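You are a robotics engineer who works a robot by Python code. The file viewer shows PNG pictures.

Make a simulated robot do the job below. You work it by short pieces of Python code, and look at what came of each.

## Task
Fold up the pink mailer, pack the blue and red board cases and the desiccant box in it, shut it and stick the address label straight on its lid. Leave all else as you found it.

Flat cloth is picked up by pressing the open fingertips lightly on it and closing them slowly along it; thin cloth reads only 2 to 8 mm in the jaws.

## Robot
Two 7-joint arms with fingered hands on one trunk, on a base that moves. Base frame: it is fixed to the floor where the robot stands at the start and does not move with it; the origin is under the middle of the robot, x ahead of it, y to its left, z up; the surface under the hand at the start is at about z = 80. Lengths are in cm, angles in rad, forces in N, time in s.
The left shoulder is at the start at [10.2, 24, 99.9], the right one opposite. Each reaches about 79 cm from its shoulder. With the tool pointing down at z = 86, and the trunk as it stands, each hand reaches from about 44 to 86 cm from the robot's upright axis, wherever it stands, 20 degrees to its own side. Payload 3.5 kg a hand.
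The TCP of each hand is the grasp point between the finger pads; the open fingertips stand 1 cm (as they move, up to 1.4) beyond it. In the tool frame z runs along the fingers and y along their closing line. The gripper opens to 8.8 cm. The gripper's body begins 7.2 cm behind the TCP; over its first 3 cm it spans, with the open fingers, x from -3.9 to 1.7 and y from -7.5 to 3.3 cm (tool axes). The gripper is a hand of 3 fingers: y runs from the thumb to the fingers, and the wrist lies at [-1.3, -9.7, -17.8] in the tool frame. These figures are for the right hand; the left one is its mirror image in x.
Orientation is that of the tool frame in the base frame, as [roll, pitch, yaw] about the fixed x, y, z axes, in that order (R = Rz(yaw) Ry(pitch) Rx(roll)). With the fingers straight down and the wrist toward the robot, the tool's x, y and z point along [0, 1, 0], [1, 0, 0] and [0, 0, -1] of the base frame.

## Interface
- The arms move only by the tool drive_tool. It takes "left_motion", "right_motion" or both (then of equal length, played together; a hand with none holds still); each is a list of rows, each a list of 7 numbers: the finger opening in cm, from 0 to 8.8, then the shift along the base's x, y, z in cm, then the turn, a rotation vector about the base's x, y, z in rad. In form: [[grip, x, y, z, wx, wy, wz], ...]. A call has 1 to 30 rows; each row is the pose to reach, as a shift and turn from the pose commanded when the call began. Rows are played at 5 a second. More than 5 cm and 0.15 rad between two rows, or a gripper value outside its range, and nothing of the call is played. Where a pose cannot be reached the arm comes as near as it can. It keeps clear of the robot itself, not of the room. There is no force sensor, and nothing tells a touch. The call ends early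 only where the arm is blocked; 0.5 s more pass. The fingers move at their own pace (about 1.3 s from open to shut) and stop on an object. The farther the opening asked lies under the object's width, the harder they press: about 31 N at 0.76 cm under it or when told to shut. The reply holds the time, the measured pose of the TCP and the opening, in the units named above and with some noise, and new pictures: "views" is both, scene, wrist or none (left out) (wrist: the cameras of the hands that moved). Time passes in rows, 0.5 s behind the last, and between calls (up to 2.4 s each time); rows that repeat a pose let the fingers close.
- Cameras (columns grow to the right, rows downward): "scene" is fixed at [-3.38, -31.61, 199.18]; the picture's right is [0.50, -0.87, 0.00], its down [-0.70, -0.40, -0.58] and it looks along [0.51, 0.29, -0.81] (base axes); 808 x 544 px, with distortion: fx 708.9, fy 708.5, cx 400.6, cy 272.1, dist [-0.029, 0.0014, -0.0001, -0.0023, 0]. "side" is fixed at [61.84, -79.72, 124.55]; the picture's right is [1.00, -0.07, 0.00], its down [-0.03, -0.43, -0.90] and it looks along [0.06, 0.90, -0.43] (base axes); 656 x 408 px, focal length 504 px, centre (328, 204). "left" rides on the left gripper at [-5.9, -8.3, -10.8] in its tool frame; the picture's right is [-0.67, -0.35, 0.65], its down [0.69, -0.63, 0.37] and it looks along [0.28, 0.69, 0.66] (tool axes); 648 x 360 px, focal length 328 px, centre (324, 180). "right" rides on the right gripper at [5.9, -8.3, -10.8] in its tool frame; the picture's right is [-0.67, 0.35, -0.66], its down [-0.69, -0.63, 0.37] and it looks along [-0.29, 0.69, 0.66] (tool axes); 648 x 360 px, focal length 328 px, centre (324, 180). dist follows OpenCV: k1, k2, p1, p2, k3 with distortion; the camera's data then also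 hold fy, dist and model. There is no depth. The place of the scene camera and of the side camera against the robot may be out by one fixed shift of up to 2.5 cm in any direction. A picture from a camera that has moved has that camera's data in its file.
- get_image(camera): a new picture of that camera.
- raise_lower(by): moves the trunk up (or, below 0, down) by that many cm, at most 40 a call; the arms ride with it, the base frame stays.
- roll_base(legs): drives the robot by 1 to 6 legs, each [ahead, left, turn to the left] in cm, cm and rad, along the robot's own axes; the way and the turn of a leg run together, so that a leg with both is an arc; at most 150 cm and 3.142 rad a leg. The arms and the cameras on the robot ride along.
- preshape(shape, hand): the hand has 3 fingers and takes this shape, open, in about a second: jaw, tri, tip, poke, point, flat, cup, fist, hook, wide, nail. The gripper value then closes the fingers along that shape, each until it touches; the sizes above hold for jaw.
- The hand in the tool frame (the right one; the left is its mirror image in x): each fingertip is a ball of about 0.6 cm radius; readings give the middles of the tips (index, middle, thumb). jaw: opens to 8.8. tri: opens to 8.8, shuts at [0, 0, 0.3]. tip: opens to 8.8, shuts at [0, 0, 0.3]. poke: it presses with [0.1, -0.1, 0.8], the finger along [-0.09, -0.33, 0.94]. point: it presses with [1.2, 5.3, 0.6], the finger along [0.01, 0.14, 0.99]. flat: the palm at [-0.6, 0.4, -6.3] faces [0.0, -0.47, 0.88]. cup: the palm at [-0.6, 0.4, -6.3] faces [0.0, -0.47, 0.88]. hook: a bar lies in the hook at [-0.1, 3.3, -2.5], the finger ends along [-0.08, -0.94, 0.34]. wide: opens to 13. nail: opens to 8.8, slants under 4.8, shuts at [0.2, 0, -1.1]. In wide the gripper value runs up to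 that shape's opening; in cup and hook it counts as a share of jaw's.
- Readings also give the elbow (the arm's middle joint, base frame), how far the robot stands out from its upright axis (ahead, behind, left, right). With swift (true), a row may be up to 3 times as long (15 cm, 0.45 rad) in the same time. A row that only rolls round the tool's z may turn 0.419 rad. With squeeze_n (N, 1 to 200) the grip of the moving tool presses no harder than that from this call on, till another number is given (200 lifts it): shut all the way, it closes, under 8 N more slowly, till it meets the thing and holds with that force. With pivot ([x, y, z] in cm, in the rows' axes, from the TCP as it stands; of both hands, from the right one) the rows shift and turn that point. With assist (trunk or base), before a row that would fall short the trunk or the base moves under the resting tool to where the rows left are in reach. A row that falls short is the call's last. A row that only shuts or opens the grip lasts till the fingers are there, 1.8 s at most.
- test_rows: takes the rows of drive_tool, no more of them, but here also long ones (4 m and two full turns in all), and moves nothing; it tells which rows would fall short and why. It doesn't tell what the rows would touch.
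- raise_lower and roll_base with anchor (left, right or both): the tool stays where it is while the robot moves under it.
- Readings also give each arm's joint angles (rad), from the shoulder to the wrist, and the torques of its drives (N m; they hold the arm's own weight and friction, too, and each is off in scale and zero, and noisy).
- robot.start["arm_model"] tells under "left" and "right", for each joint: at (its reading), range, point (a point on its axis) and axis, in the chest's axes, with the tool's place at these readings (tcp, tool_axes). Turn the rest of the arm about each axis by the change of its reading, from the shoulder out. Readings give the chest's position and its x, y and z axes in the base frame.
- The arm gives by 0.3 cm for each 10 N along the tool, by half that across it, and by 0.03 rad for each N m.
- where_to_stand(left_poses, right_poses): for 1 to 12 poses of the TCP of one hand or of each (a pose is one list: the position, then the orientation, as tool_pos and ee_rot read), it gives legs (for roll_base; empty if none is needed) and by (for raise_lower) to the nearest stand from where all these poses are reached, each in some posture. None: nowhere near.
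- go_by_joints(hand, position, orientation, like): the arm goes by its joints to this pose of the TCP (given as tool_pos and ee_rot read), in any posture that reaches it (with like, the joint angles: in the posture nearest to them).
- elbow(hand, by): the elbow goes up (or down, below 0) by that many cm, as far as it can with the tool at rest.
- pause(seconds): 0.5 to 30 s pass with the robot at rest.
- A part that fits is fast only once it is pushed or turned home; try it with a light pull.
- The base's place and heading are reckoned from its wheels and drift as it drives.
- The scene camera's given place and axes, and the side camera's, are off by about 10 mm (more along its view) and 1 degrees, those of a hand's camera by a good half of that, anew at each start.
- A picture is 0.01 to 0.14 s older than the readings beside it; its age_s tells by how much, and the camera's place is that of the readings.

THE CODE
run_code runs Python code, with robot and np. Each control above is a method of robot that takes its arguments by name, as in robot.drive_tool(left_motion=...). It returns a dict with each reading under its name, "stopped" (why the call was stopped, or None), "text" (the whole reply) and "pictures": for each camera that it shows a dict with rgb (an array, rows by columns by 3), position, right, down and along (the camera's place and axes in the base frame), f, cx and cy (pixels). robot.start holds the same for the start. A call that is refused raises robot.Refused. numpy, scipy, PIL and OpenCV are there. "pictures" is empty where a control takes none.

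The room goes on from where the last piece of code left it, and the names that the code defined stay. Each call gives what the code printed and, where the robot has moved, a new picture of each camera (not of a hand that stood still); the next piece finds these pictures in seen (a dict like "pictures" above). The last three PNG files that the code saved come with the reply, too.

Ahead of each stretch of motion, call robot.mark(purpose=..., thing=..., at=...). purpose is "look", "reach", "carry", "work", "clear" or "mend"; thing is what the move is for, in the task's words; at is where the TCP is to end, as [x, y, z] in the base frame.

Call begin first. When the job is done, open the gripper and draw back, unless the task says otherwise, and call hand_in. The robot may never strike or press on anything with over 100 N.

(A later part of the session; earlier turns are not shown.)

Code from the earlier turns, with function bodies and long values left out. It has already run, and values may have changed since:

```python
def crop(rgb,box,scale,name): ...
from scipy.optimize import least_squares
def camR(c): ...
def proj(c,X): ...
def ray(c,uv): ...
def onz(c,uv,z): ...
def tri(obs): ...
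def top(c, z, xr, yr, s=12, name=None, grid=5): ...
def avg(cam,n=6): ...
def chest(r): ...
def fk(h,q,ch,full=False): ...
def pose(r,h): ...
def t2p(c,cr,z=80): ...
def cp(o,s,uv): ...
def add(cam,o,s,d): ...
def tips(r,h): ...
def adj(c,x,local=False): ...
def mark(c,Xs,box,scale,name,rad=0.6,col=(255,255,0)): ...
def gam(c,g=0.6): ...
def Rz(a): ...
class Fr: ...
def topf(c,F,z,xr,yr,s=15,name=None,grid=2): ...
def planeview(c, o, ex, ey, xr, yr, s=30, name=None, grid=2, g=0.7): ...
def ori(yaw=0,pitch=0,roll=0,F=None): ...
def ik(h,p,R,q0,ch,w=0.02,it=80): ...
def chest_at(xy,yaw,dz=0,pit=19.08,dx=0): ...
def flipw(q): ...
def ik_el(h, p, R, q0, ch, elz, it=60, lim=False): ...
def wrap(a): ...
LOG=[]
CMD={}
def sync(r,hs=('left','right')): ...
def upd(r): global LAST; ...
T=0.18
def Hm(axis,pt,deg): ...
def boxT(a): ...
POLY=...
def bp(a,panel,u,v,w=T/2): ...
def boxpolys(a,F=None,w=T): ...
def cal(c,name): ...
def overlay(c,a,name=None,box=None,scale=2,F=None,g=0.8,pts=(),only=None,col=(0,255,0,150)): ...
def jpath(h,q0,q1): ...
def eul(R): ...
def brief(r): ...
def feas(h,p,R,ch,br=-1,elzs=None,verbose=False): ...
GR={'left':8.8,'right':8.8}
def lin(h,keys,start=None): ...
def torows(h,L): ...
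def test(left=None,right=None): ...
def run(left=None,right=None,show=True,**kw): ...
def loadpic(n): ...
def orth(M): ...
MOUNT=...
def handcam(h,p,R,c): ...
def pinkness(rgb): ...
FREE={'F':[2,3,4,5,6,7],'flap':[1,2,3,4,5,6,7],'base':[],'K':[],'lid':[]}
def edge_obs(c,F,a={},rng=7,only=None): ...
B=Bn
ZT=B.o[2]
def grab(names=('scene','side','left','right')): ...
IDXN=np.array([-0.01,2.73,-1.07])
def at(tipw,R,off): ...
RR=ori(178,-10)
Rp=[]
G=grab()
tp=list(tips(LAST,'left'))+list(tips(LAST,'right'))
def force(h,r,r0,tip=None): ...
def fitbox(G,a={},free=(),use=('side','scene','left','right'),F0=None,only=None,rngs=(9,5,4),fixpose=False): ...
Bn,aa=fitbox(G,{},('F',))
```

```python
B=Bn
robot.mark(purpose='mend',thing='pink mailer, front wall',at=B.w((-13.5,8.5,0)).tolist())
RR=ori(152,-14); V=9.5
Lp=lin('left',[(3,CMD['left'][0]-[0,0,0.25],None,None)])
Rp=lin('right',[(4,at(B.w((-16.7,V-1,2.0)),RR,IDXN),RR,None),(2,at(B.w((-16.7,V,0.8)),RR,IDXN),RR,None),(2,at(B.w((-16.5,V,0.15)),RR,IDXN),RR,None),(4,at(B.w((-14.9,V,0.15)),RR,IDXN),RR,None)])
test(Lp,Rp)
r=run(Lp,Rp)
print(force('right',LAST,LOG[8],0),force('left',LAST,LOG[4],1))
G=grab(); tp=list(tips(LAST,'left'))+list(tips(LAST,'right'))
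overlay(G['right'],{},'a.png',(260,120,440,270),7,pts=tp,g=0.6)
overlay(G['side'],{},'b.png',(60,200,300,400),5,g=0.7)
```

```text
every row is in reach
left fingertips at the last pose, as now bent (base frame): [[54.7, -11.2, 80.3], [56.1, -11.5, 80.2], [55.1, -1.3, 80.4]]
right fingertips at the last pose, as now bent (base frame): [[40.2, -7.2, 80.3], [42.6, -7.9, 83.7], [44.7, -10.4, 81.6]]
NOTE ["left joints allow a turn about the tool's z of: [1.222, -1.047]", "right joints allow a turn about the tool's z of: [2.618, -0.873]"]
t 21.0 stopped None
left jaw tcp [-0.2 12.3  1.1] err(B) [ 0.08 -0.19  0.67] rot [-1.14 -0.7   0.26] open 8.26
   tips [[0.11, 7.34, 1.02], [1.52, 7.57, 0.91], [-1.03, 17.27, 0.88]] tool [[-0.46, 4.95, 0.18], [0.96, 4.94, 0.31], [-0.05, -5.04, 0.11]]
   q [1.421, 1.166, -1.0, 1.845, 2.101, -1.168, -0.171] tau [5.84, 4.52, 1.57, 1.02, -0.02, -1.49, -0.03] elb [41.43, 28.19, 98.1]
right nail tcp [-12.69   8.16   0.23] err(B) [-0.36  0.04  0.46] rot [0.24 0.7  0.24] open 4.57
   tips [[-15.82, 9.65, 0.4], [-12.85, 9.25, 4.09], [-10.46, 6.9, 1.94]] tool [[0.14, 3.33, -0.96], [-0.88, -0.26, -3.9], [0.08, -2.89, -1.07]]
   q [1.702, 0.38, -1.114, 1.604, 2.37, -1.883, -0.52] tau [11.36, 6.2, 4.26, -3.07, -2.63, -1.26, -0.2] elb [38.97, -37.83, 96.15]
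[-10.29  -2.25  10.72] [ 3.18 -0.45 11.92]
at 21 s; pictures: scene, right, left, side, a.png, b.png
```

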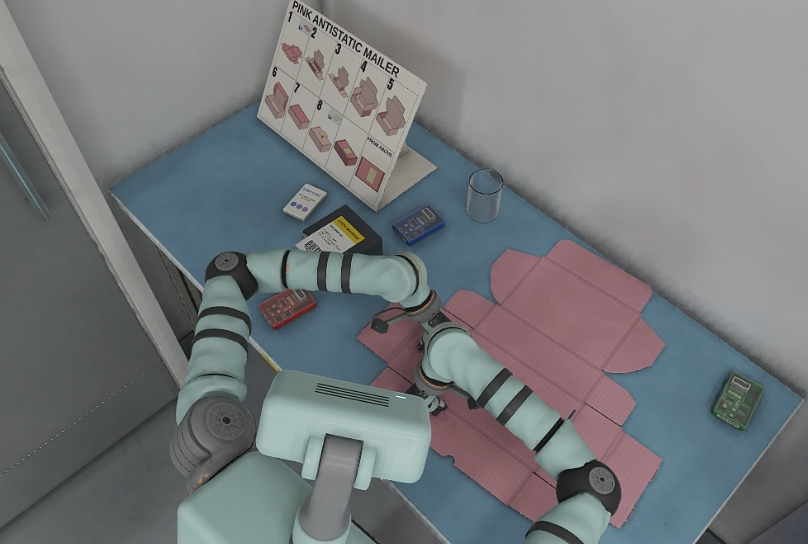

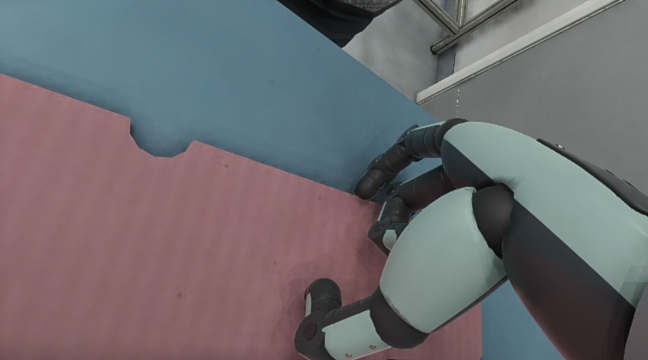

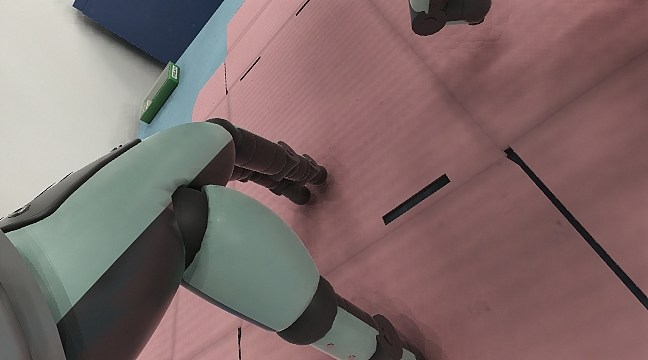

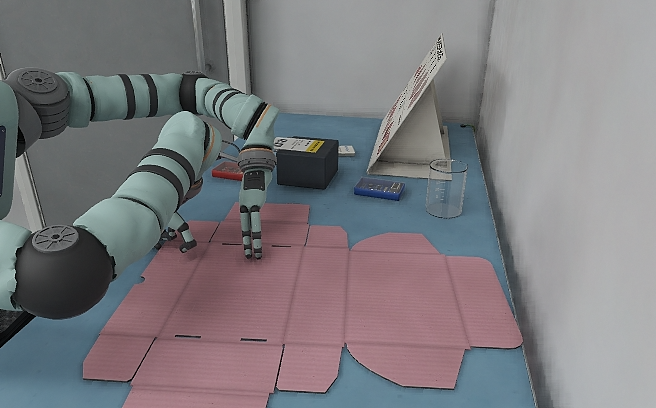

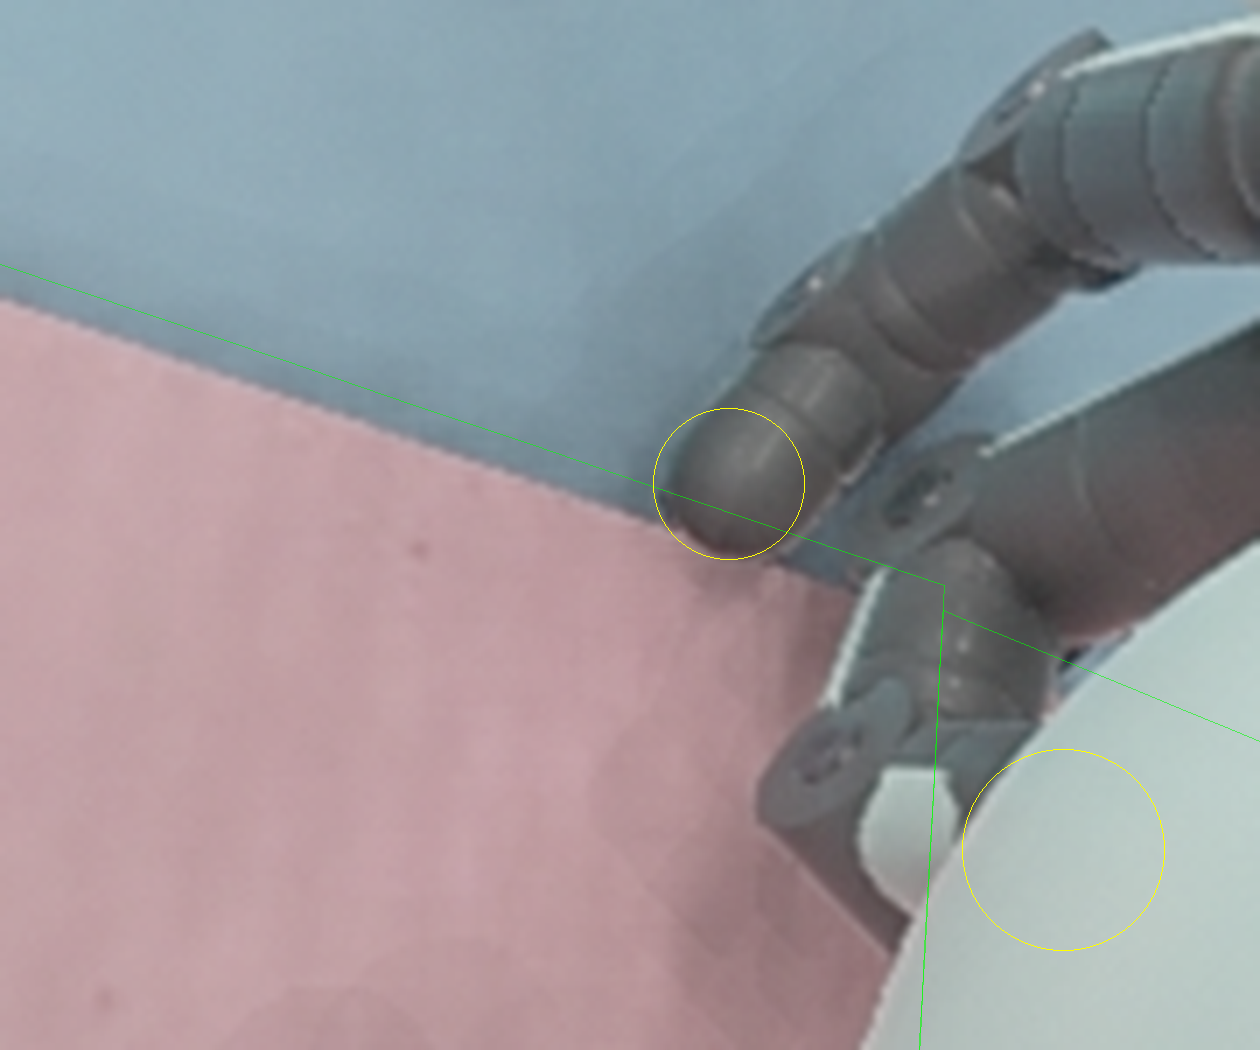

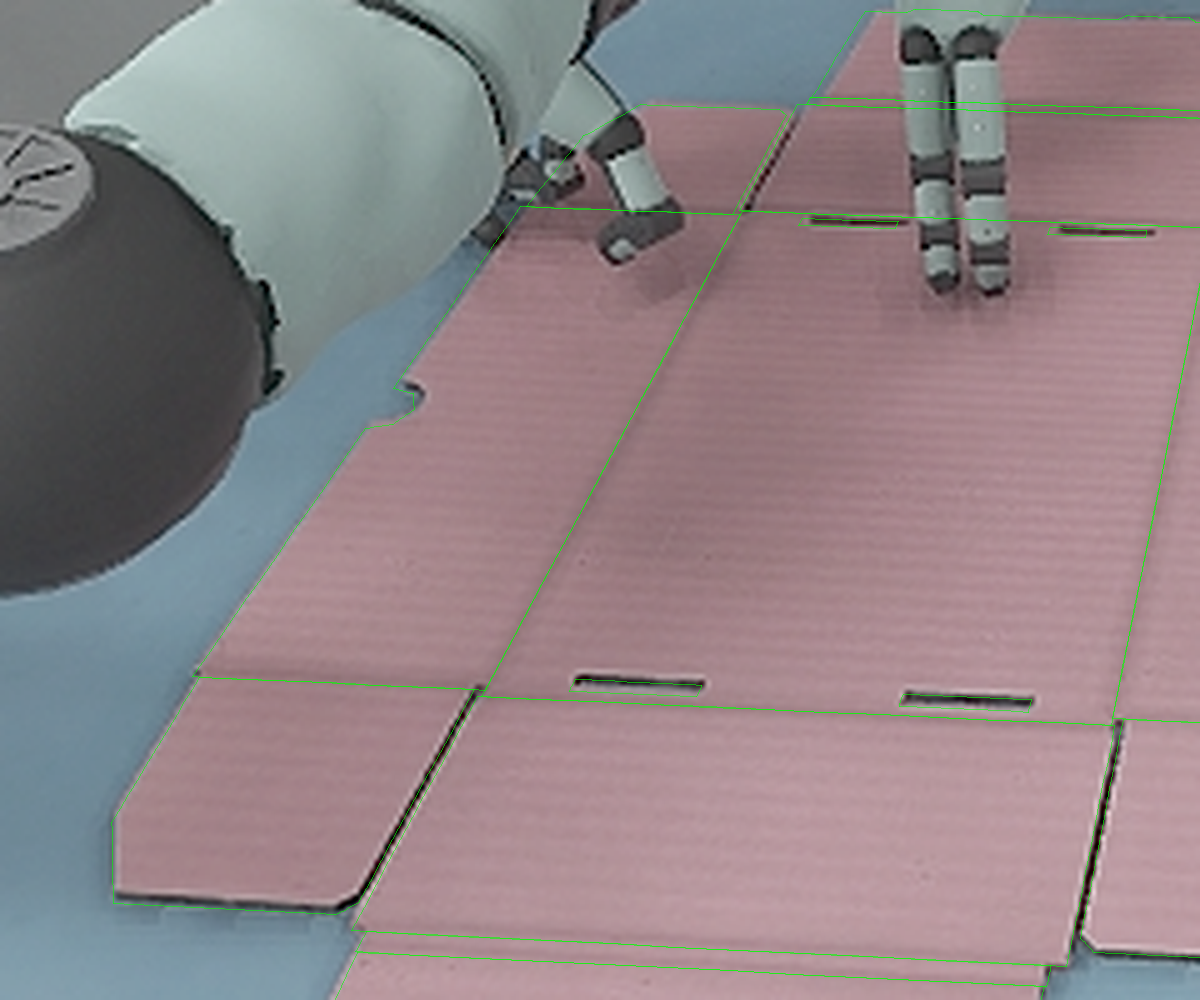

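```python
Rp=[(at(B.w((-14.6,V,0.15)),RR,IDXN),RR,4.5)]
for th in (2,4,7,10,14):
    t=np.radians(th); Rp.append((at(B.w((-7.2-7.4*np.cos(t)+0.008*th,V,0.3+7.6*np.sin(t))),RR,IDXN),RR,4.5))
r=run(None,Rp)
print(force('right',LAST,LOG[8],0),force('left',LAST,LOG[4],1))
G=grab(); tp=list(tips(LAST,'left'))+list(tips(LAST,'right'))
overlay(G['right'],{},'a.png',(260,120,440,270),7,pts=tp,g=0.6)
overlay(G['side'],{},'b.png',(60,200,300,400),5,g=0.7)
```

```text
NOTE ["right joints allow a turn about the tool's z of: [2.618, -0.698]"]
t 22.7 stopped None
left jaw tcp [-0.08 12.36  1.08] err(B) [ 0.21 -0.13  0.65] rot [-1.27 -0.66  0.15] open 8.27
   tips [[0.23, 7.4, 1.01], [1.52, 7.69, 0.91], [-0.83, 17.19, 0.85]] tool [[-0.46, 4.95, 0.18], [0.86, 4.86, 0.29], [-0.01, -4.89, 0.12]]
   q [1.421, 1.169, -0.998, 1.852, 2.101, -1.168, -0.169] tau [6.31, 3.94, 1.43, 1.01, -0.1, -1.33, -0.04] elb [41.73, 28.68, 98.21]
right nail tcp [-11.79   8.1    1.82] err(B) [-0.08 -0.03  0.06] rot [ 0.04 -0.04  0.01] open 4.3
   tips [[-14.29, 9.59, 2.18], [-11.99, 9.2, 5.67], [-9.58, 6.83, 3.56]] tool [[-0.14, 2.74, -1.05], [-0.88, -0.26, -3.9], [0.08, -2.89, -1.07]]
   q [1.744, 0.393, -1.107, 1.588, 2.407, -1.901, -0.511] tau [12.86, 3.39, 6.53, 0.53, 0.14, 0.12, 0.0] elb [38.95, -38.13, 97.52]
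[-0.26 -1.05  1.07] [ 2.22  0.97 12.67]
at 23 s; pictures: scene, right, side, a.png, b.png
```

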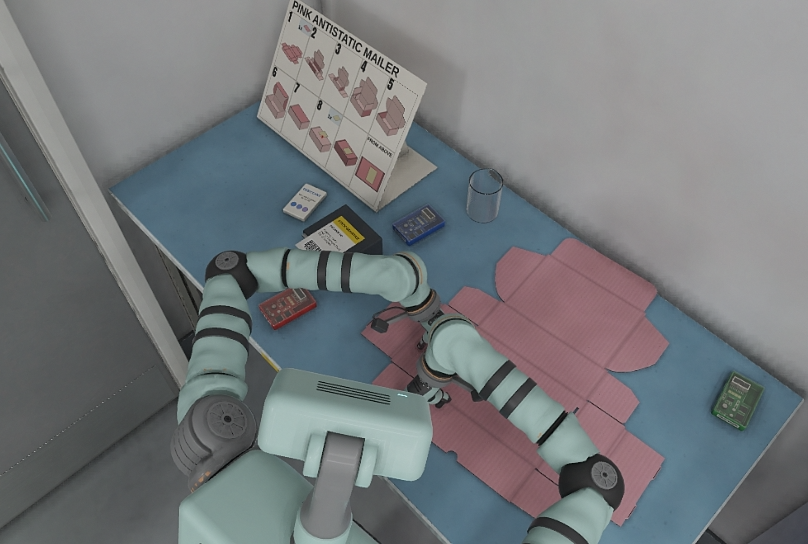

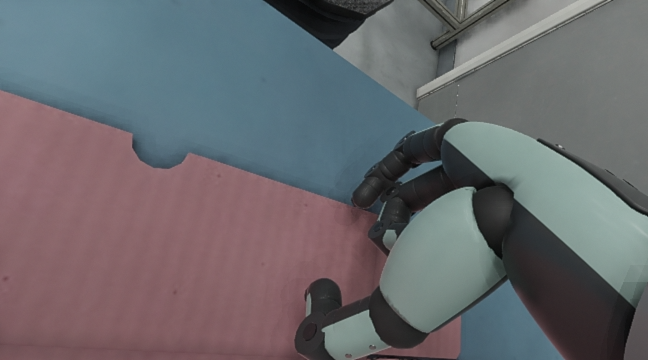

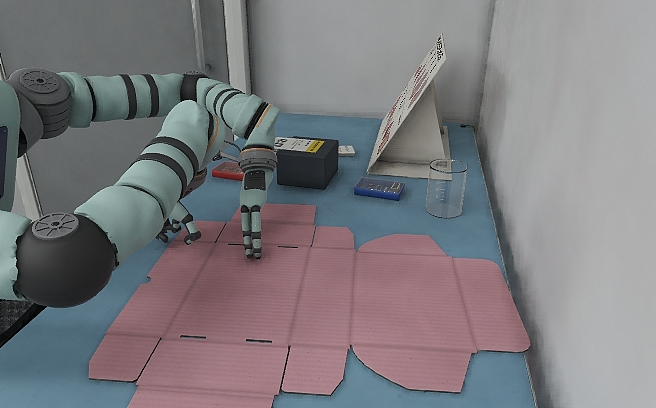

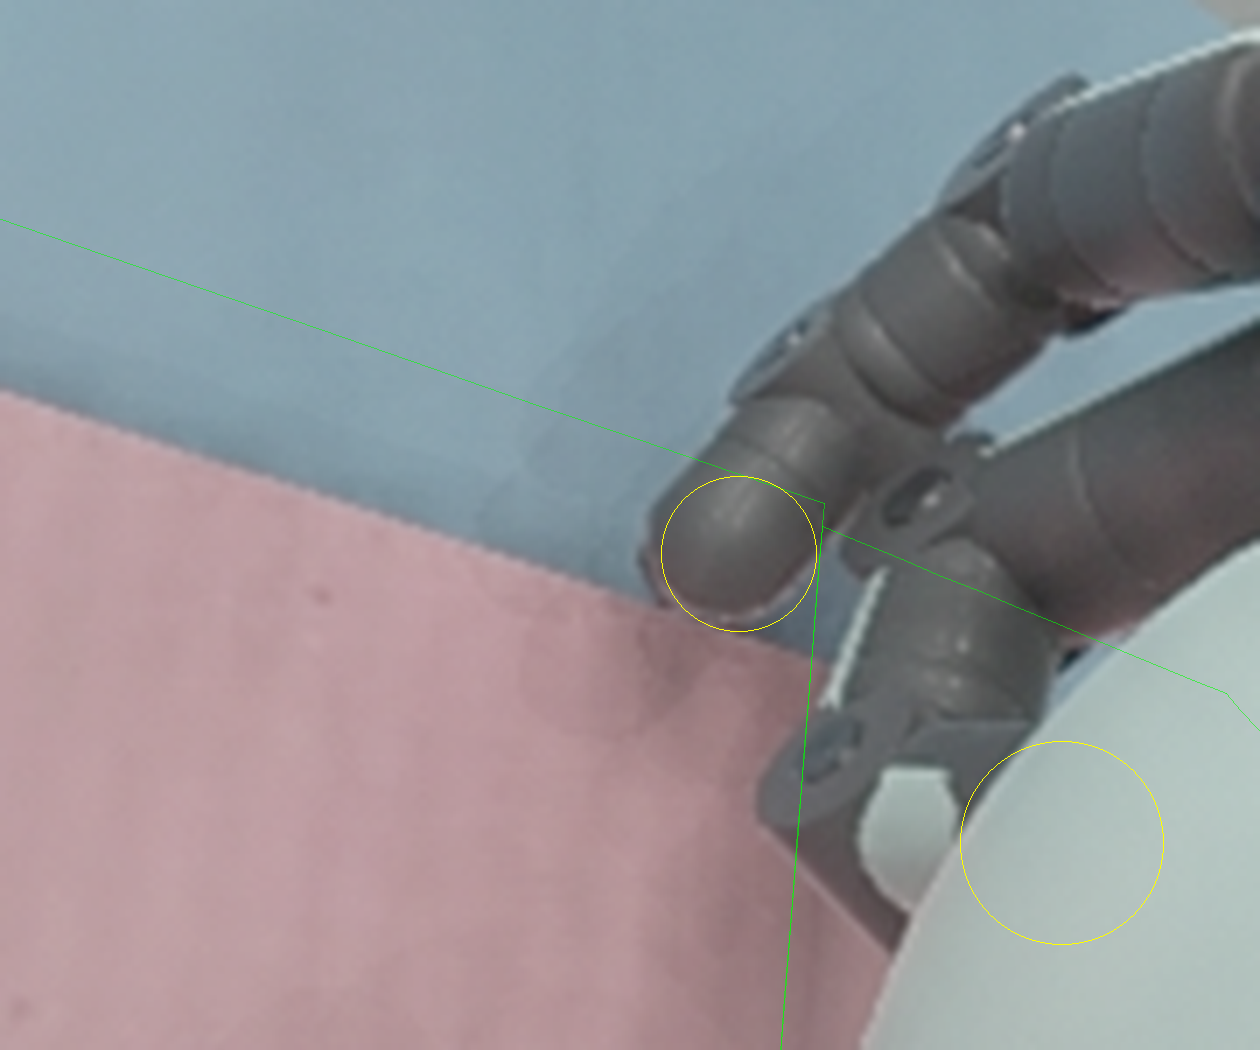

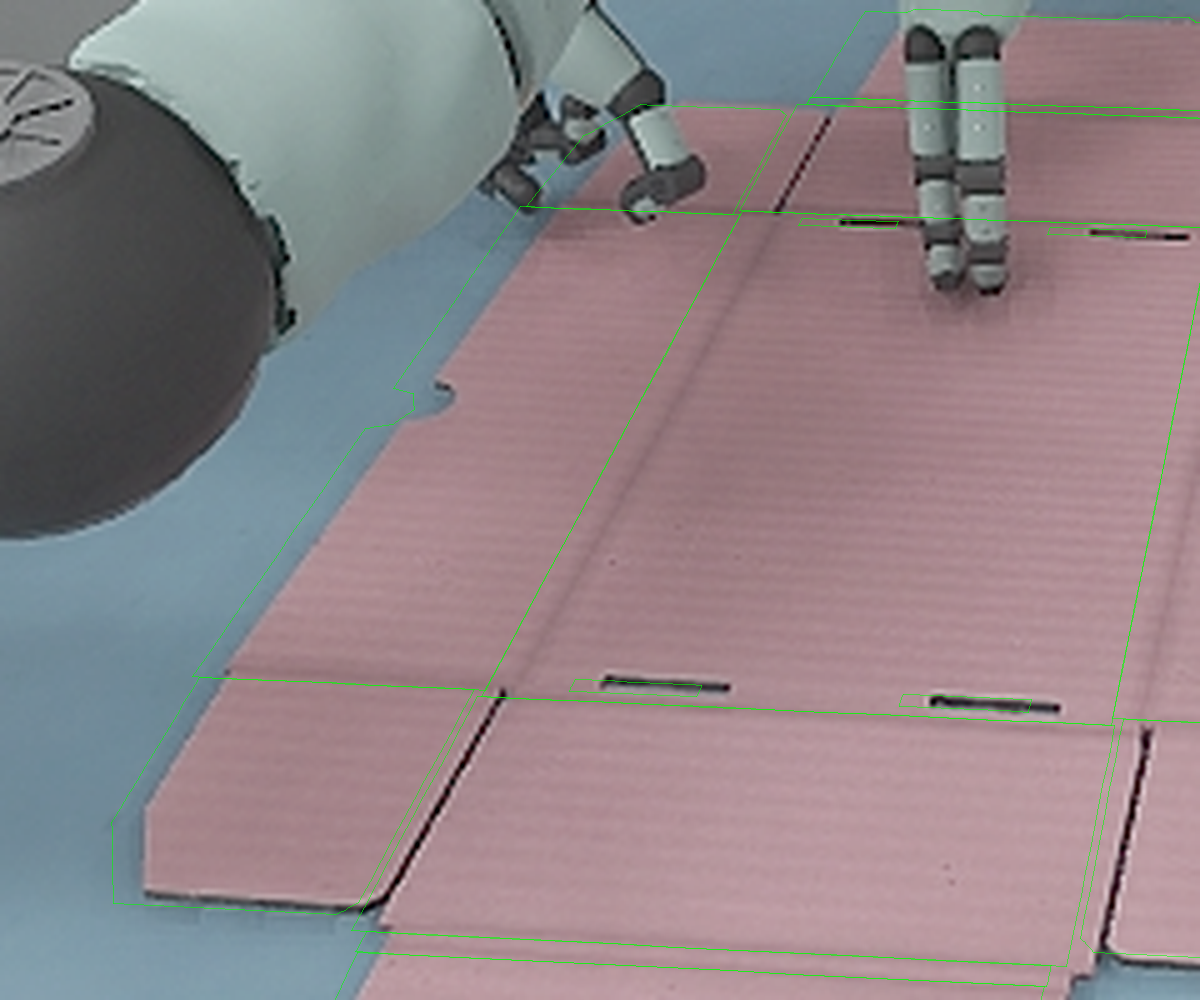

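```python
Bn,aa=fitbox(G,{},('F','FR'),F0=Fr(B.w((1.0,0,0)),B.yaw-0.005))
B=Bn; print(B.o,B.yaw*57.3)
topf(G['right'],B,0,(-32,-8),(-14,20),35,'a.png',2)
topf(G['side'],B,0,(-32,44),(-24,34),18,'b.png',4)
crop(gam(G['side'],0.7)['rgb'],(80,320,200,408),10,'c.png')
```

```text
n 269 rms 0.40 shift [ 0.09 -0.03 -1.05] {'F': 0.3, 'FR': 0.5}
[ 54.8  -18.86  80.11] -9.337845649710435
at 23 s; pictures: a.png, b.png, c.png
```

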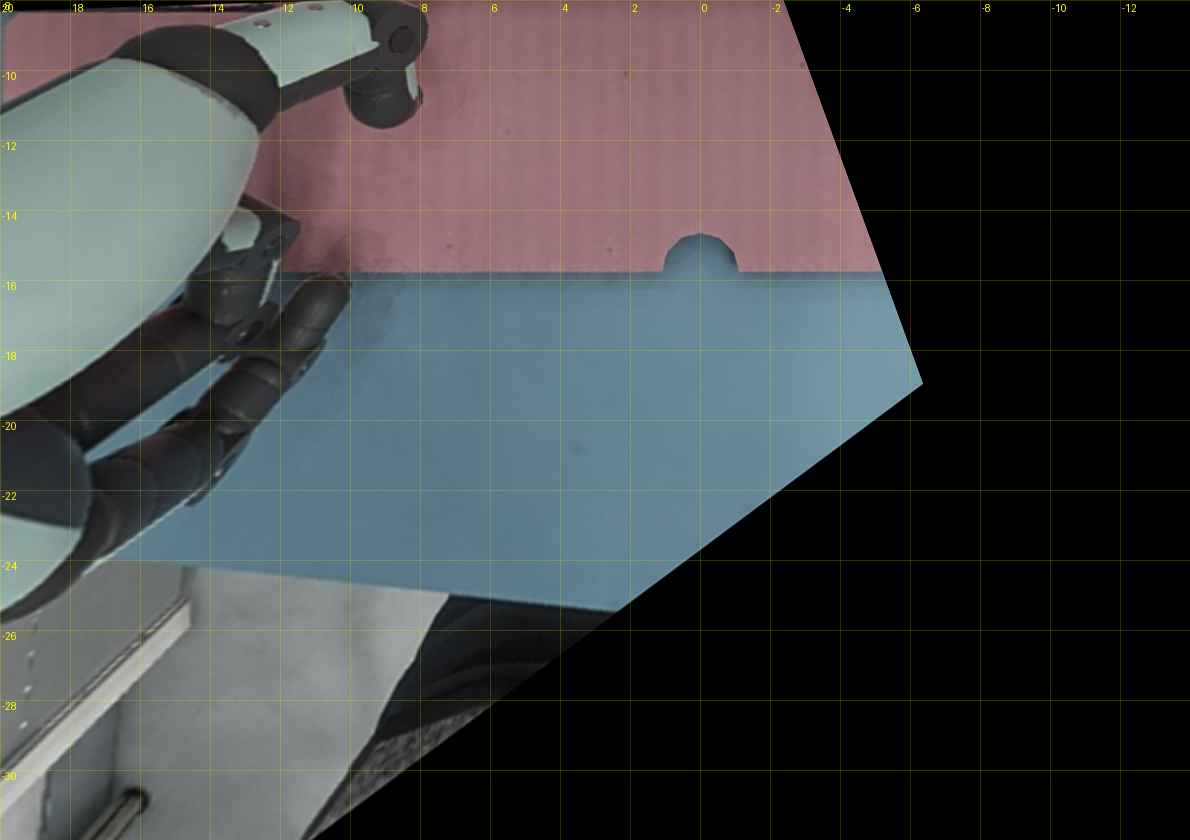

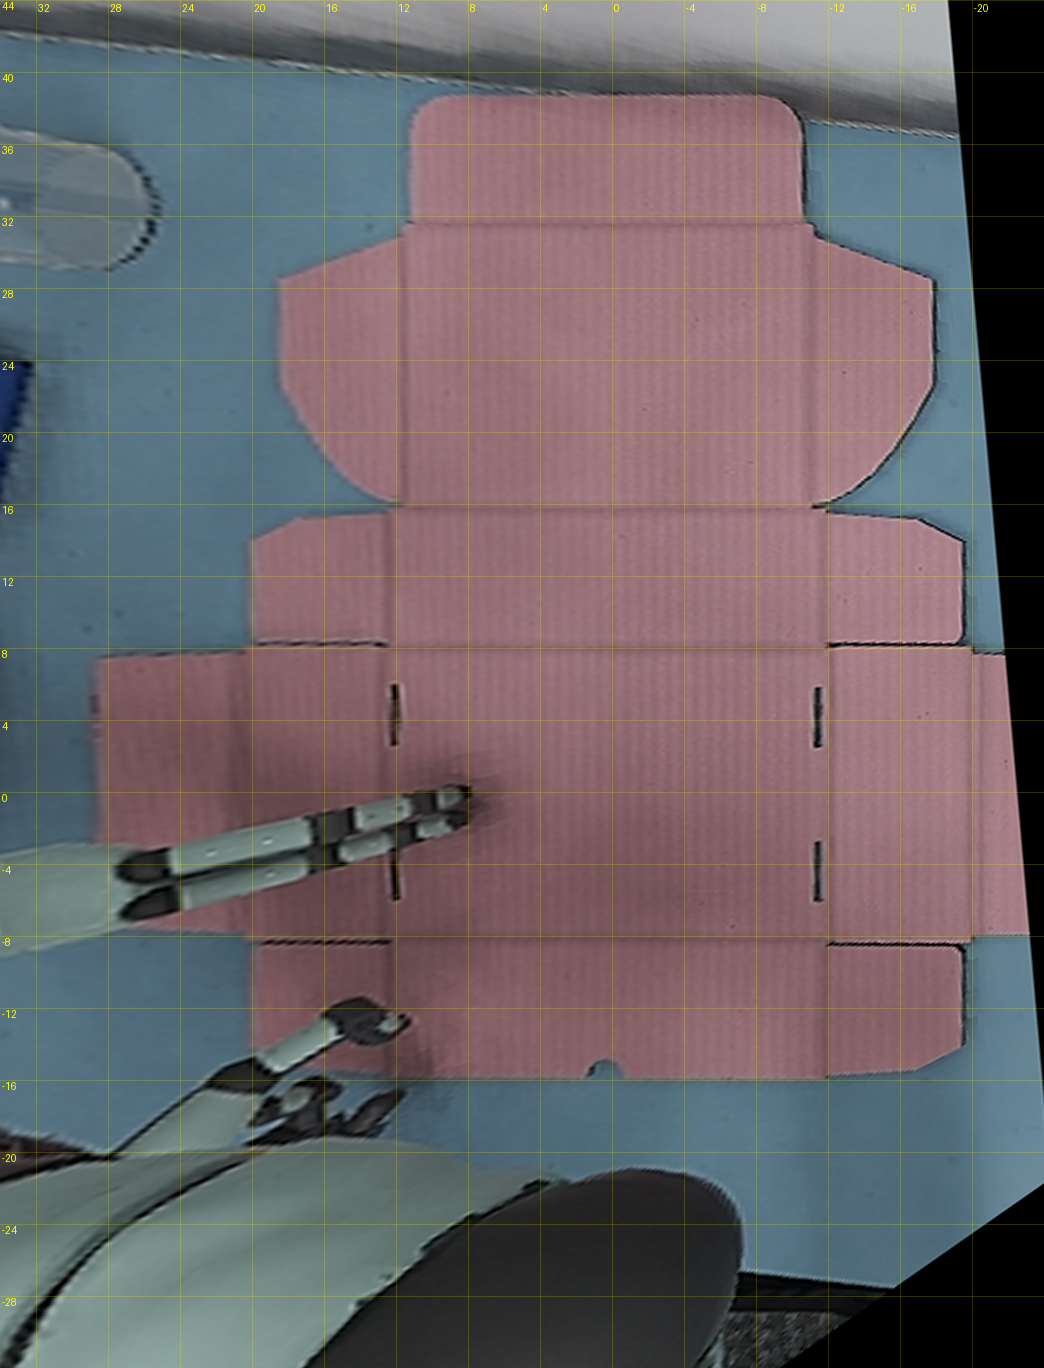

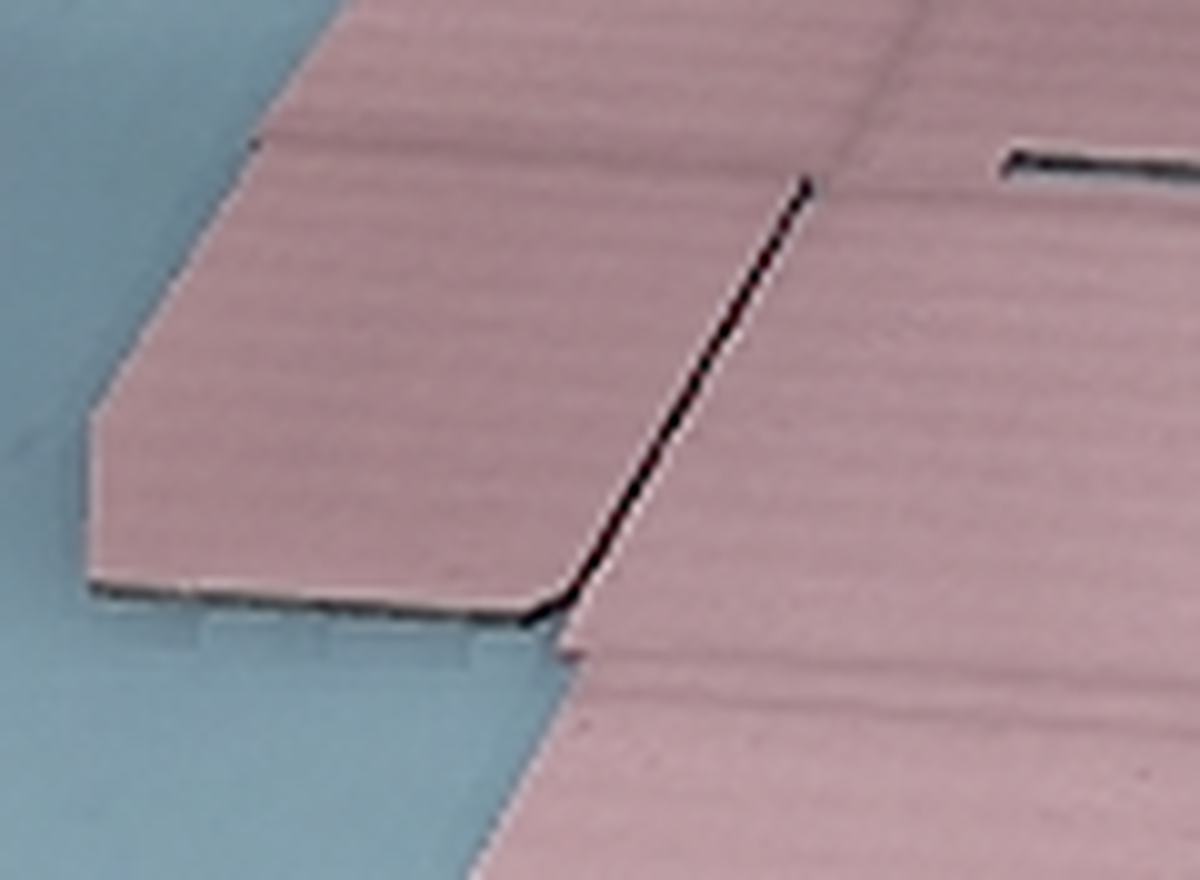

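```python
robot.mark(purpose='work',thing='pink mailer, drawn to the table edge',at=(CMD['left'][0]+B.R@[-12.3,0,0.25]).tolist())
L0=CMD['left'][0].copy()
Lp=lin('left',[(1,L0+B.R@[-0.3,0,0.25],None,None),(4,L0+B.R@[-4.5,0,0.25],None,None)])
RR=ori(165,-14)
Rp=lin('right',[(5,at(B.w((-22,2,3.0)),RR,IDXN),RR,None)])
test(Lp,Rp)
r=run(Lp,Rp)
G=grab()
overlay(G['side'],{},'b.png',(40,180,540,408),3,F=Fr(B.w((-4.5,0,0)),B.yaw))
```

```text
every row is in reach
left fingertips at the last pose, as now bent (base frame): [[50.3, -10.5, 80.6], [51.7, -10.4, 80.5], [50.7, -0.5, 80.7]]
right fingertips at the last pose, as now bent (base frame): [[33.4, -13.3, 83.1], [35.8, -13.5, 86.6], [38.4, -15.6, 84.5]]
NOTE ["left joints allow a turn about the tool's z of: [1.396, -1.745]", "right joints allow a turn about the tool's z of: [1.571, -3.665]"]
t 24.1 stopped None
left jaw tcp [-6.   12.45  1.11] err(B) [ 0.16 -0.03  0.43] rot [-0.86 -0.56  0.44] open 8.29
   tips [[-5.56, 7.5, 1.01], [-4.18, 7.57, 0.78], [-6.89, 17.25, 0.91]] tool [[-0.46, 4.95, 0.18], [0.91, 5.12, 0.42], [-0.01, -4.89, 0.12]]
   q [1.388, 1.26, -0.995, 2.047, 2.03, -1.108, -0.059] tau [6.46, 4.16, 2.7, 1.02, 0.3, -1.05, -0.07] elb [39.97, 30.56, 99.03]
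right nail tcp [-19.14   1.22   2.78] err(B) [ 0.05 -0.02  0.16] rot [ 0.02 -0.38  0.03] open 4.33
   tips [[-21.92, 2.11, 3.12], [-19.61, 2.25, 6.63], [-16.72, 0.48, 4.53]] tool [[-0.14, 2.74, -1.05], [-0.88, -0.26, -3.9], [0.08, -2.89, -1.07]]
   q [1.688, 0.572, -1.086, 1.981, 2.489, -1.932, -0.483] tau [11.88, 2.8, 6.14, -0.17, 0.31, 0.03, -0.06] elb [37.88, -43.76, 97.47]
at 24 s; pictures: scene, right, left, side, b.png
```

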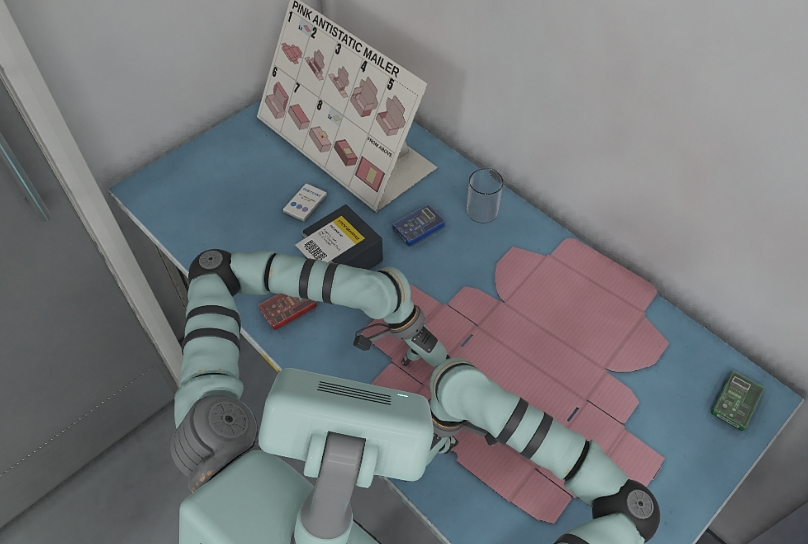

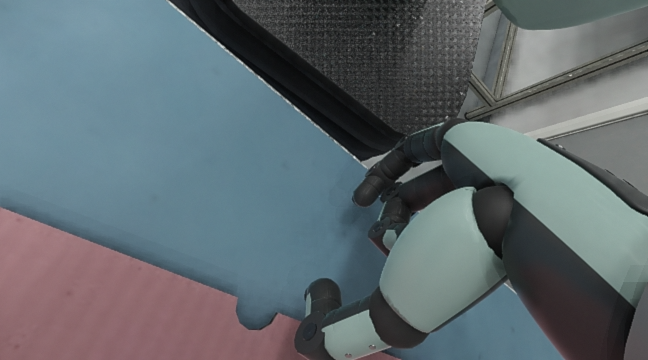

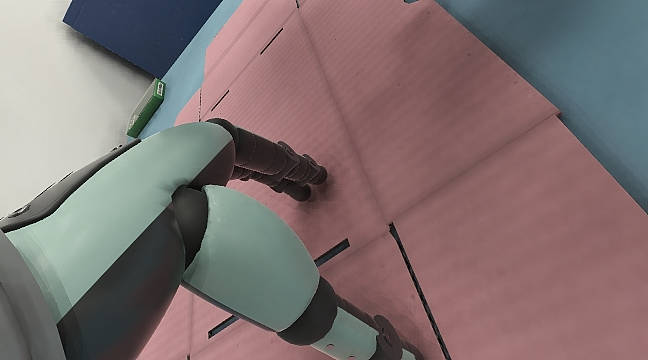

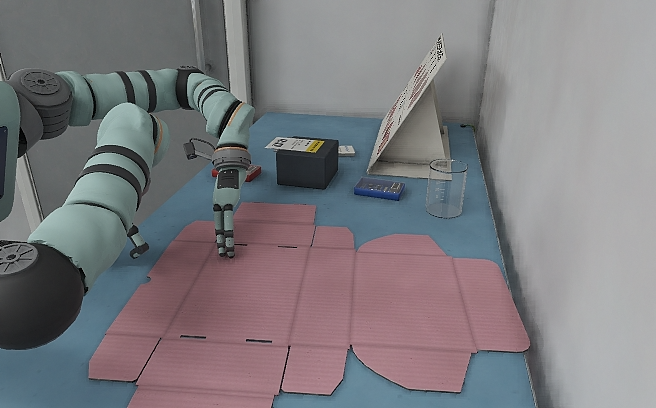

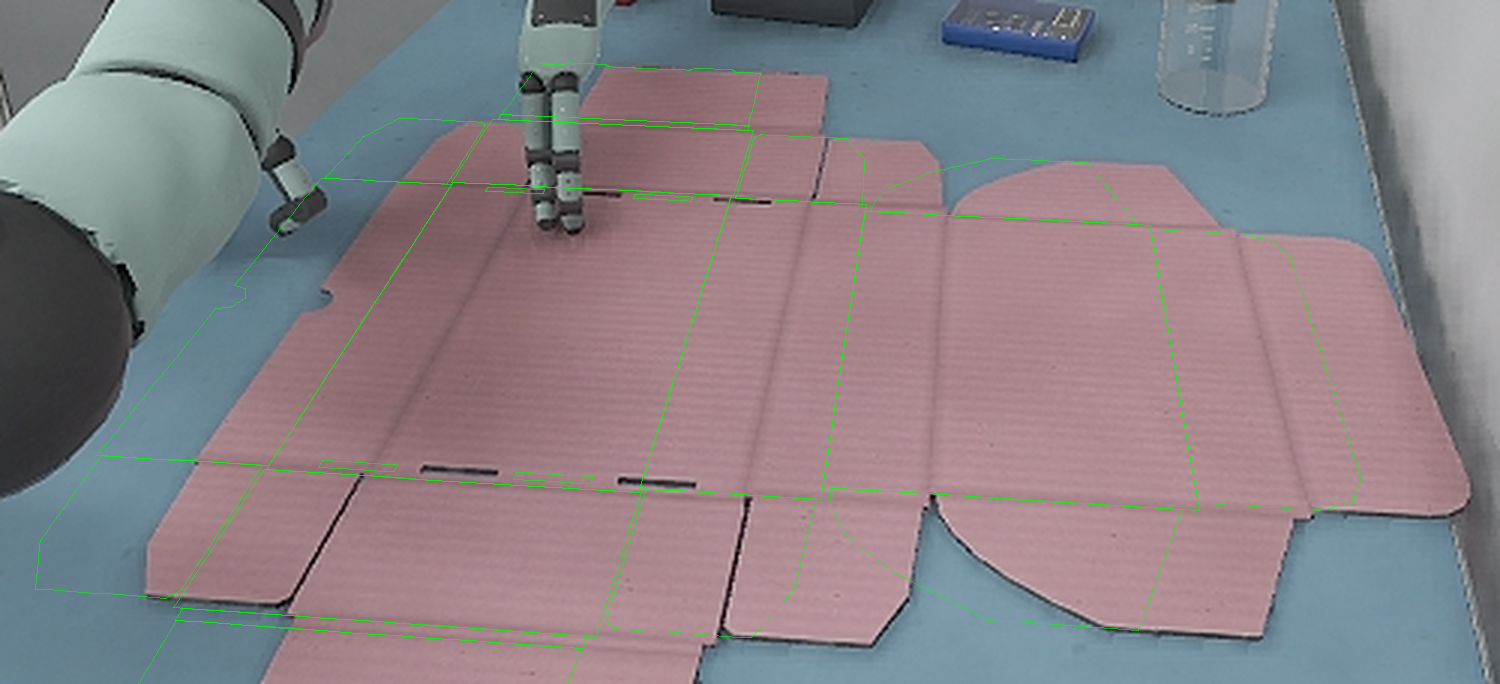

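```python
print(force('left',LAST,LOG[4],1))
THJ=np.array([0,-4.92,0.12])
SG={'left':1,'right':-1}
def ori_h(h,psi,pitch=0,roll=0,F=None):
    """psi: 0 fingers ahead, 90 fingers toward the middle; roll>0: fingers' z leans to the index side... mirrored per hand"""
    s=-SG[h]; return ori(s*psi,pitch,s*roll,F)
def PB(h,u,v,w): return B.w((u,v*SG[h],w))
robot.mark(purpose='reach',thing='pink mailer, side flaps',at=at(PB('right',9,24.5,0.5),ori_h('right',85,7),THJ).tolist())
r=upd(robot.preshape(shape='jaw',hand='right')); GR['right']=8.8
RL=ori_h('left',85,7); RR=ori_h('right',85,7)
Lp=lin('left',[(2,CMD['left'][0]+B.R@[1,0.5,1.6],None,None),(10,at(PB('left',8.8,24.3,2.6),RL,THJ),RL,None),(2,at(PB('left',9.0,24.5,1.0),RL,THJ),RL,None),(1,at(PB('left',8.9,24.5,0.45),RL,THJ),RL,None)])
Rp=lin('right',[(12,at(PB('right',8.8,24.3,2.8),RR,THJ),RR,None),(2,at(PB('right',9.0,24.5,1.0),RR,THJ),RR,None),(1,at(PB('right',8.9,24.5,0.35),RR,THJ),RR,None)])
print(len(Lp),len(Rp))
t=test(Lp,Rp)
```

```text
[ 2.59  1.36 11.07]
15 15
every row is in reach
left fingertips at the last pose, as now bent (base frame): [[66.3, -5.8, 81.7], [67.7, -6.1, 81.6], [67.6, 4.0, 80.6]]
right fingertips at the last pose, as now bent (base frame): [[61.6, -34.8, 81.6], [62.9, -35.4, 81.5], [59.5, -44.5, 80.5]]
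at 25 s; pictures: scene, right, side
```

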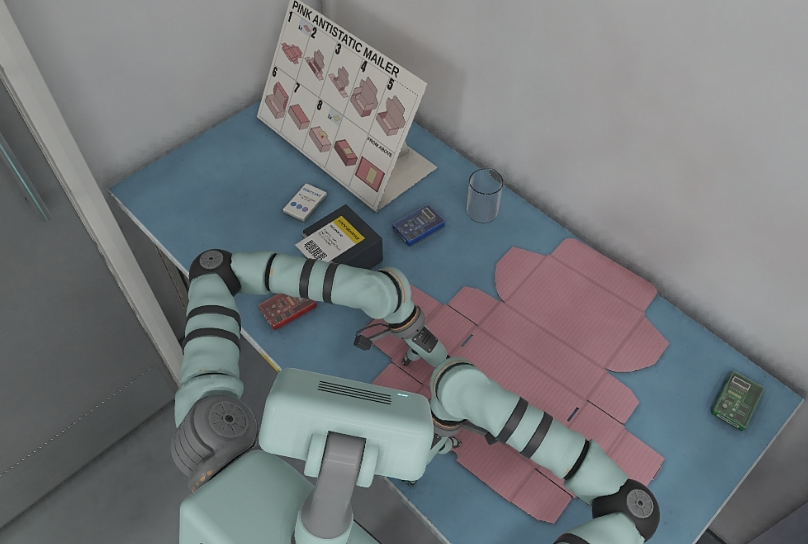

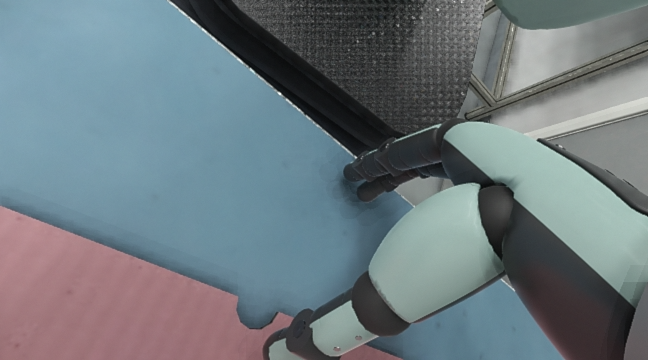

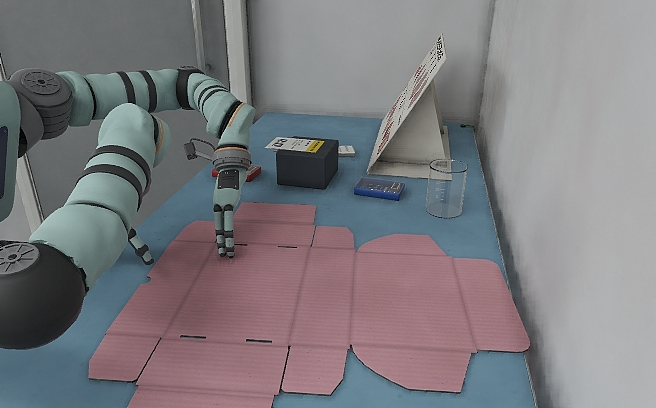

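```python
from matplotlib.path import Path as MPath
def hand_spheres(h,p,R,g):
    t=np.clip(g/8.8,0,1.5); S_=[]
    def mix(a,b): return np.array(a)*(1-t)+np.array(b)*t
    def chain(name,P_,rs,n=3):
        for i in range(len(P_)-1):
            for s in np.arange(n)/n: S_.append((name+str(i),P_[i]*(1-s)+P_[i+1]*s,rs[i]*(1-s)+rs[i+1]*s))
        S_.append((name+'b',P_[-1],rs[-1]))
    chain('th',[mix((0,-0.7,0.3),(0,-4.92,0.12)),mix((0,-1.3,-1.4),(0,-4.4,-1.7)),mix((0,-2.2,-4.3),(0,-3.2,-4.5)),np.array((0,-2.3,-7.0))],[0.65,0.78,0.95,1.4])
    for nm,x,xb in(('ix',0.5,0.8),('mi',-0.9,-1.0)):
        chain(nm,[mix((x,0.6,0.3),(x,4.97,0.25)),mix((x,1.1,-1.0),(x,5.4,-1.05)),mix((x,2.7,-2.6),(x,5.25,-3.3)),np.array((xb,2.8,-6.7))],[0.55,0.64,0.7,0.75])
    for x in(0.7,-1.3):
        for y,z,r in((1.8,-7.3,1.1),(0,-8.1,1.25),(-2,-8.9,1.3),(-4,-9.8,1.3)): S_.append(('palm',np.array((x-0.12*(1.8-y),y,z)),r))
    ax=np.array([0,0.6,0.8]); e2=np.array([0,0.8,-0.6]); c=np.array([-1.26,-6.38,-13.39])
    for d,rr in((2.9,2.3),(1.2,2.5)):
        for a in np.arange(8)*np.pi/4: S_.append(('flange',c+ax*d+rr*(np.cos(a)*e2+np.sin(a)*np.array([1,0,0])),1.2))
    S_+= [('wrist',c-ax*2,3.6),('wrist',np.array([-1.3,-9.7,-17.8]),4.3),('cam',np.array([6.2,-8.9,-11.5]),1.9),('cam',np.array([3.5,-7.5,-11.8]),0.9)]
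    X=np.array([s[1] for s in S_],float)
    if h=='left': X[:,0]*=-1
    return [s[0] for s in S_],p+X@R.T,np.array([s[2] for s in S_])
def panel_dist(Xl,poly):
    poly=np.array(poly,float); a=poly; b=np.roll(poly,-1,0); d=b-a
    t=np.clip(((Xl[:,None,:2]-a)*d).sum(-1)/(d*d).sum(-1),0,1); e=np.linalg.norm(Xl[:,None,:2]-(a+t[...,None]*d),axis=-1).min(1)
    e[MPath(poly).contains_points(Xl[:,:2])]=0
    return np.sqrt(e**2+(Xl[:,2]-T/2)**2)-T/2
def clear(h,p,R,g,a,F=None,thr=0.6,other=None):
    F=F or B; N,X,rad=hand_spheres(h,p,R,g); Xb=np.c_[F.l(X),np.ones(len(X))]; out=[]
    d=X[:,2]-ZT-rad; i=d.argmin()
    if d[i]<thr: out.append('table:%s %.2f'%(N[i],d[i]))
    for k,M in boxT(a).items():
        d=panel_dist((Xb@np.linalg.inv(M).T)[:,:3],POLY[k])-rad; i=d.argmin()
        if d[i]<thr: out.append('%s:%s %.2f'%(k,N[i],d[i]))
    if other is not None:
        N2,X2,r2=hand_spheres('left' if h=='right' else 'right',*other)
        D=np.linalg.norm(X[:,None]-X2[None],axis=-1)-rad[:,None]-r2[None]; i,j=np.unravel_index(D.argmin(),D.shape)
        if D[i,j]<2.5: out.append('hand:%s-%s %.2f'%(N[i],N2[j],D[i,j]))
    return out
for i,(l,r_) in enumerate(zip(Lp,Rp)): print(i,clear('left',*l,{}),clear('right',*r_,{},other=l))
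```

```text
Traceback (most recent call last):
  File "code34", line 2, in <module>
    from matplotlib.path import Path as MPath
ModuleNotFoundError: No module named 'matplotlib'
at 25 s; pictures: none, as the robot has not moved
```

```python
def hand_spheres(h,p,R,g):
    t=np.clip(g/8.8,0,1.5); S_=[]
    def mix(a,b): return np.array(a)*(1-t)+np.array(b)*t
    def chain(name,P_,rs,n=3):
        for i in range(len(P_)-1):
            for s in np.arange(n)/n: S_.append((name+(str(i) if (i or s) else 'tip'),P_[i]*(1-s)+P_[i+1]*s,rs[i]*(1-s)+rs[i+1]*s))
        S_.append((name+'b',P_[-1],rs[-1]))
    chain('th',[mix((0,-0.7,0.3),(0,-4.92,0.12)),mix((0,-1.3,-1.4),(0,-4.4,-1.7)),mix((0,-2.2,-4.3),(0,-3.2,-4.5)),np.array((0,-2.3,-7.0))],[0.65,0.78,0.95,1.4])
    for nm,x,xb in(('ix',0.5,0.8),('mi',-0.9,-1.0)):
        chain(nm,[mix((x,0.6,0.3),(x,4.97,0.25)),mix((x,1.1,-1.0),(x,5.4,-1.05)),mix((x,2.7,-2.6),(x,5.25,-3.3)),np.array((xb,2.8,-6.7))],[0.55,0.64,0.7,0.75])
    for x in(0.7,-1.3):
        for y,z,r in((1.8,-7.3,1.1),(0,-8.1,1.25),(-2,-8.9,1.3),(-4,-9.8,1.3)): S_.append(('palm',np.array((x-0.12*(1.8-y),y,z)),r))
    ax=np.array([0,0.6,0.8]); e2=np.array([0,0.8,-0.6]); c=np.array([-1.26,-6.38,-13.39])
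    for d,rr in((2.9,2.3),(1.2,2.5)):
        for a in np.arange(8)*np.pi/4: S_.append(('flange',c+ax*d+rr*(np.cos(a)*e2+np.sin(a)*np.array([1,0,0])),1.2))
    S_+= [('wrist',c-ax*2,3.6),('wrist',np.array([-1.3,-9.7,-17.8]),4.3),('cam',np.array([6.2,-8.9,-11.5]),1.9),('cam',np.array([3.5,-7.5,-11.8]),0.9)]
    X=np.array([s[1] for s in S_],float)
    if h=='left': X[:,0]*=-1
    return [s[0] for s in S_],p+X@R.T,np.array([s[2] for s in S_])
def panel_dist(Xl,poly):
    poly=np.array(poly,float); a=poly; b=np.roll(poly,-1,0); d=b-a
    t=np.clip(((Xl[:,None,:2]-a)*d).sum(-1)/(d*d).sum(-1),0,1); e=np.linalg.norm(Xl[:,None,:2]-(a+t[...,None]*d),axis=-1).min(1)
    x,y=Xl[:,0:1],Xl[:,1:2]
    with np.errstate(all='ignore'): ins=(((a[:,1]>y)!=(b[:,1]>y))&(x<a[:,0]+(y-a[:,1])*d[:,0]/d[:,1])).sum(1)%2==1
    e[ins]=0
    return np.sqrt(e**2+(Xl[:,2]-T/2)**2)-T/2
TE0=B.w((-25.65,0,0)); TEN=B.R@np.array([1,-0.1,0])/np.hypot(1,0.1)   # table's front edge, normal pointing into the table
def clear(h,p,R,g,a,F=None,thr=0.6,other=None):
    F=F or B; N,X,rad=hand_spheres(h,p,R,g); Xb=np.c_[F.l(X),np.ones(len(X))]; out=[]
    o=np.maximum(-(X-TE0)@TEN,0); z=X[:,2]-ZT
    d=np.where(o>0,np.hypot(o,np.maximum(z,0)),z)-rad; i=d.argmin()
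    if d[i]<thr: out.append('table:%s %.2f'%(N[i],d[i]))
    for k,M in boxT(a).items():
        d=panel_dist((Xb@np.linalg.inv(M).T)[:,:3],POLY[k])-rad; i=d.argmin()
        if d[i]<thr: out.append('%s:%s %.2f'%(k,N[i],d[i]))
    if other is not None:
        N2,X2,r2=hand_spheres('left' if h=='right' else 'right',*other)
        D=np.linalg.norm(X[:,None]-X2[None],axis=-1)-rad[:,None]-r2[None]; i,j=np.unravel_index(D.argmin(),D.shape)
        if D[i,j]<2.5: out.append('hand:%s-%s %.2f'%(N[i],N2[j],D[i,j]))
    return out
for i,(l,r_) in enumerate(zip(Lp,Rp)): print(i,clear('left',*l,{}),clear('right',*r_,{},other=l))
```

```text
0 ['base:ixtip 0.50', 'L:thtip 0.53'] []
1 [] []
2 [] []
3 [] []
4 [] []
5 [] []
6 [] []
7 [] []
8 [] []
9 [] []
10 [] []
11 [] []
12 [] []
13 ['table:thtip 0.35'] ['table:thtip 0.35']
14 ['table:thtip -0.20'] ['table:thtip -0.30', 'R2:thtip 0.59']
at 25 s; pictures: none, as the robot has not moved
```

```python
r=run(Lp,Rp)
G=grab(); tp=list(tips(LAST,'left'))+list(tips(LAST,'right'))
overlay(G['side'],{},'b.png',(40,180,540,408),3,pts=tp)
```

```text
NOTE ["left joints allow a turn about the tool's z of: [0.698, -3.316]", "right joints allow a turn about the tool's z of: [2.793, -0.698]"]
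t 30.6 stopped None
left jaw tcp [ 9.35 19.66  1.19] err(B) [0.03 0.01 0.02] rot [-0.13 -0.13  0.21] open 8.3
   tips [[9.34, 14.7, 1.63], [10.7, 14.69, 1.44], [8.9, 24.47, 0.46]] tool [[-0.46, 4.95, 0.18], [0.89, 5.06, 0.38], [-0.01, -4.89, 0.12]]
   q [1.449, 1.007, -0.901, 1.171, 2.492, -1.503, -0.686] tau [13.42, 6.08, 6.2, 0.89, 0.41, 0.21, 0.01] elb [43.45, 24.68, 96.66]
right jaw tcp [  9.44 -19.7    1.01] err(B) [ 0.11 -0.05 -0.06] rot [-0.07  0.24  0.27] open 7.97
   tips [[9.35, -14.66, 1.38], [10.72, -14.87, 1.25], [8.99, -24.72, 0.3]] tool [[0.51, 5.02, 0.24], [-0.88, 4.91, 0.35], [0.03, -5.09, 0.1]]
   q [1.398, 0.949, -0.757, 1.131, 2.429, -1.618, -0.637] tau [11.74, 7.25, 4.72, 0.36, 0.0, -0.14, 0.0] elb [30.37, -55.19, 94.94]
at 31 s; pictures: scene, right, left, side, b.png
```

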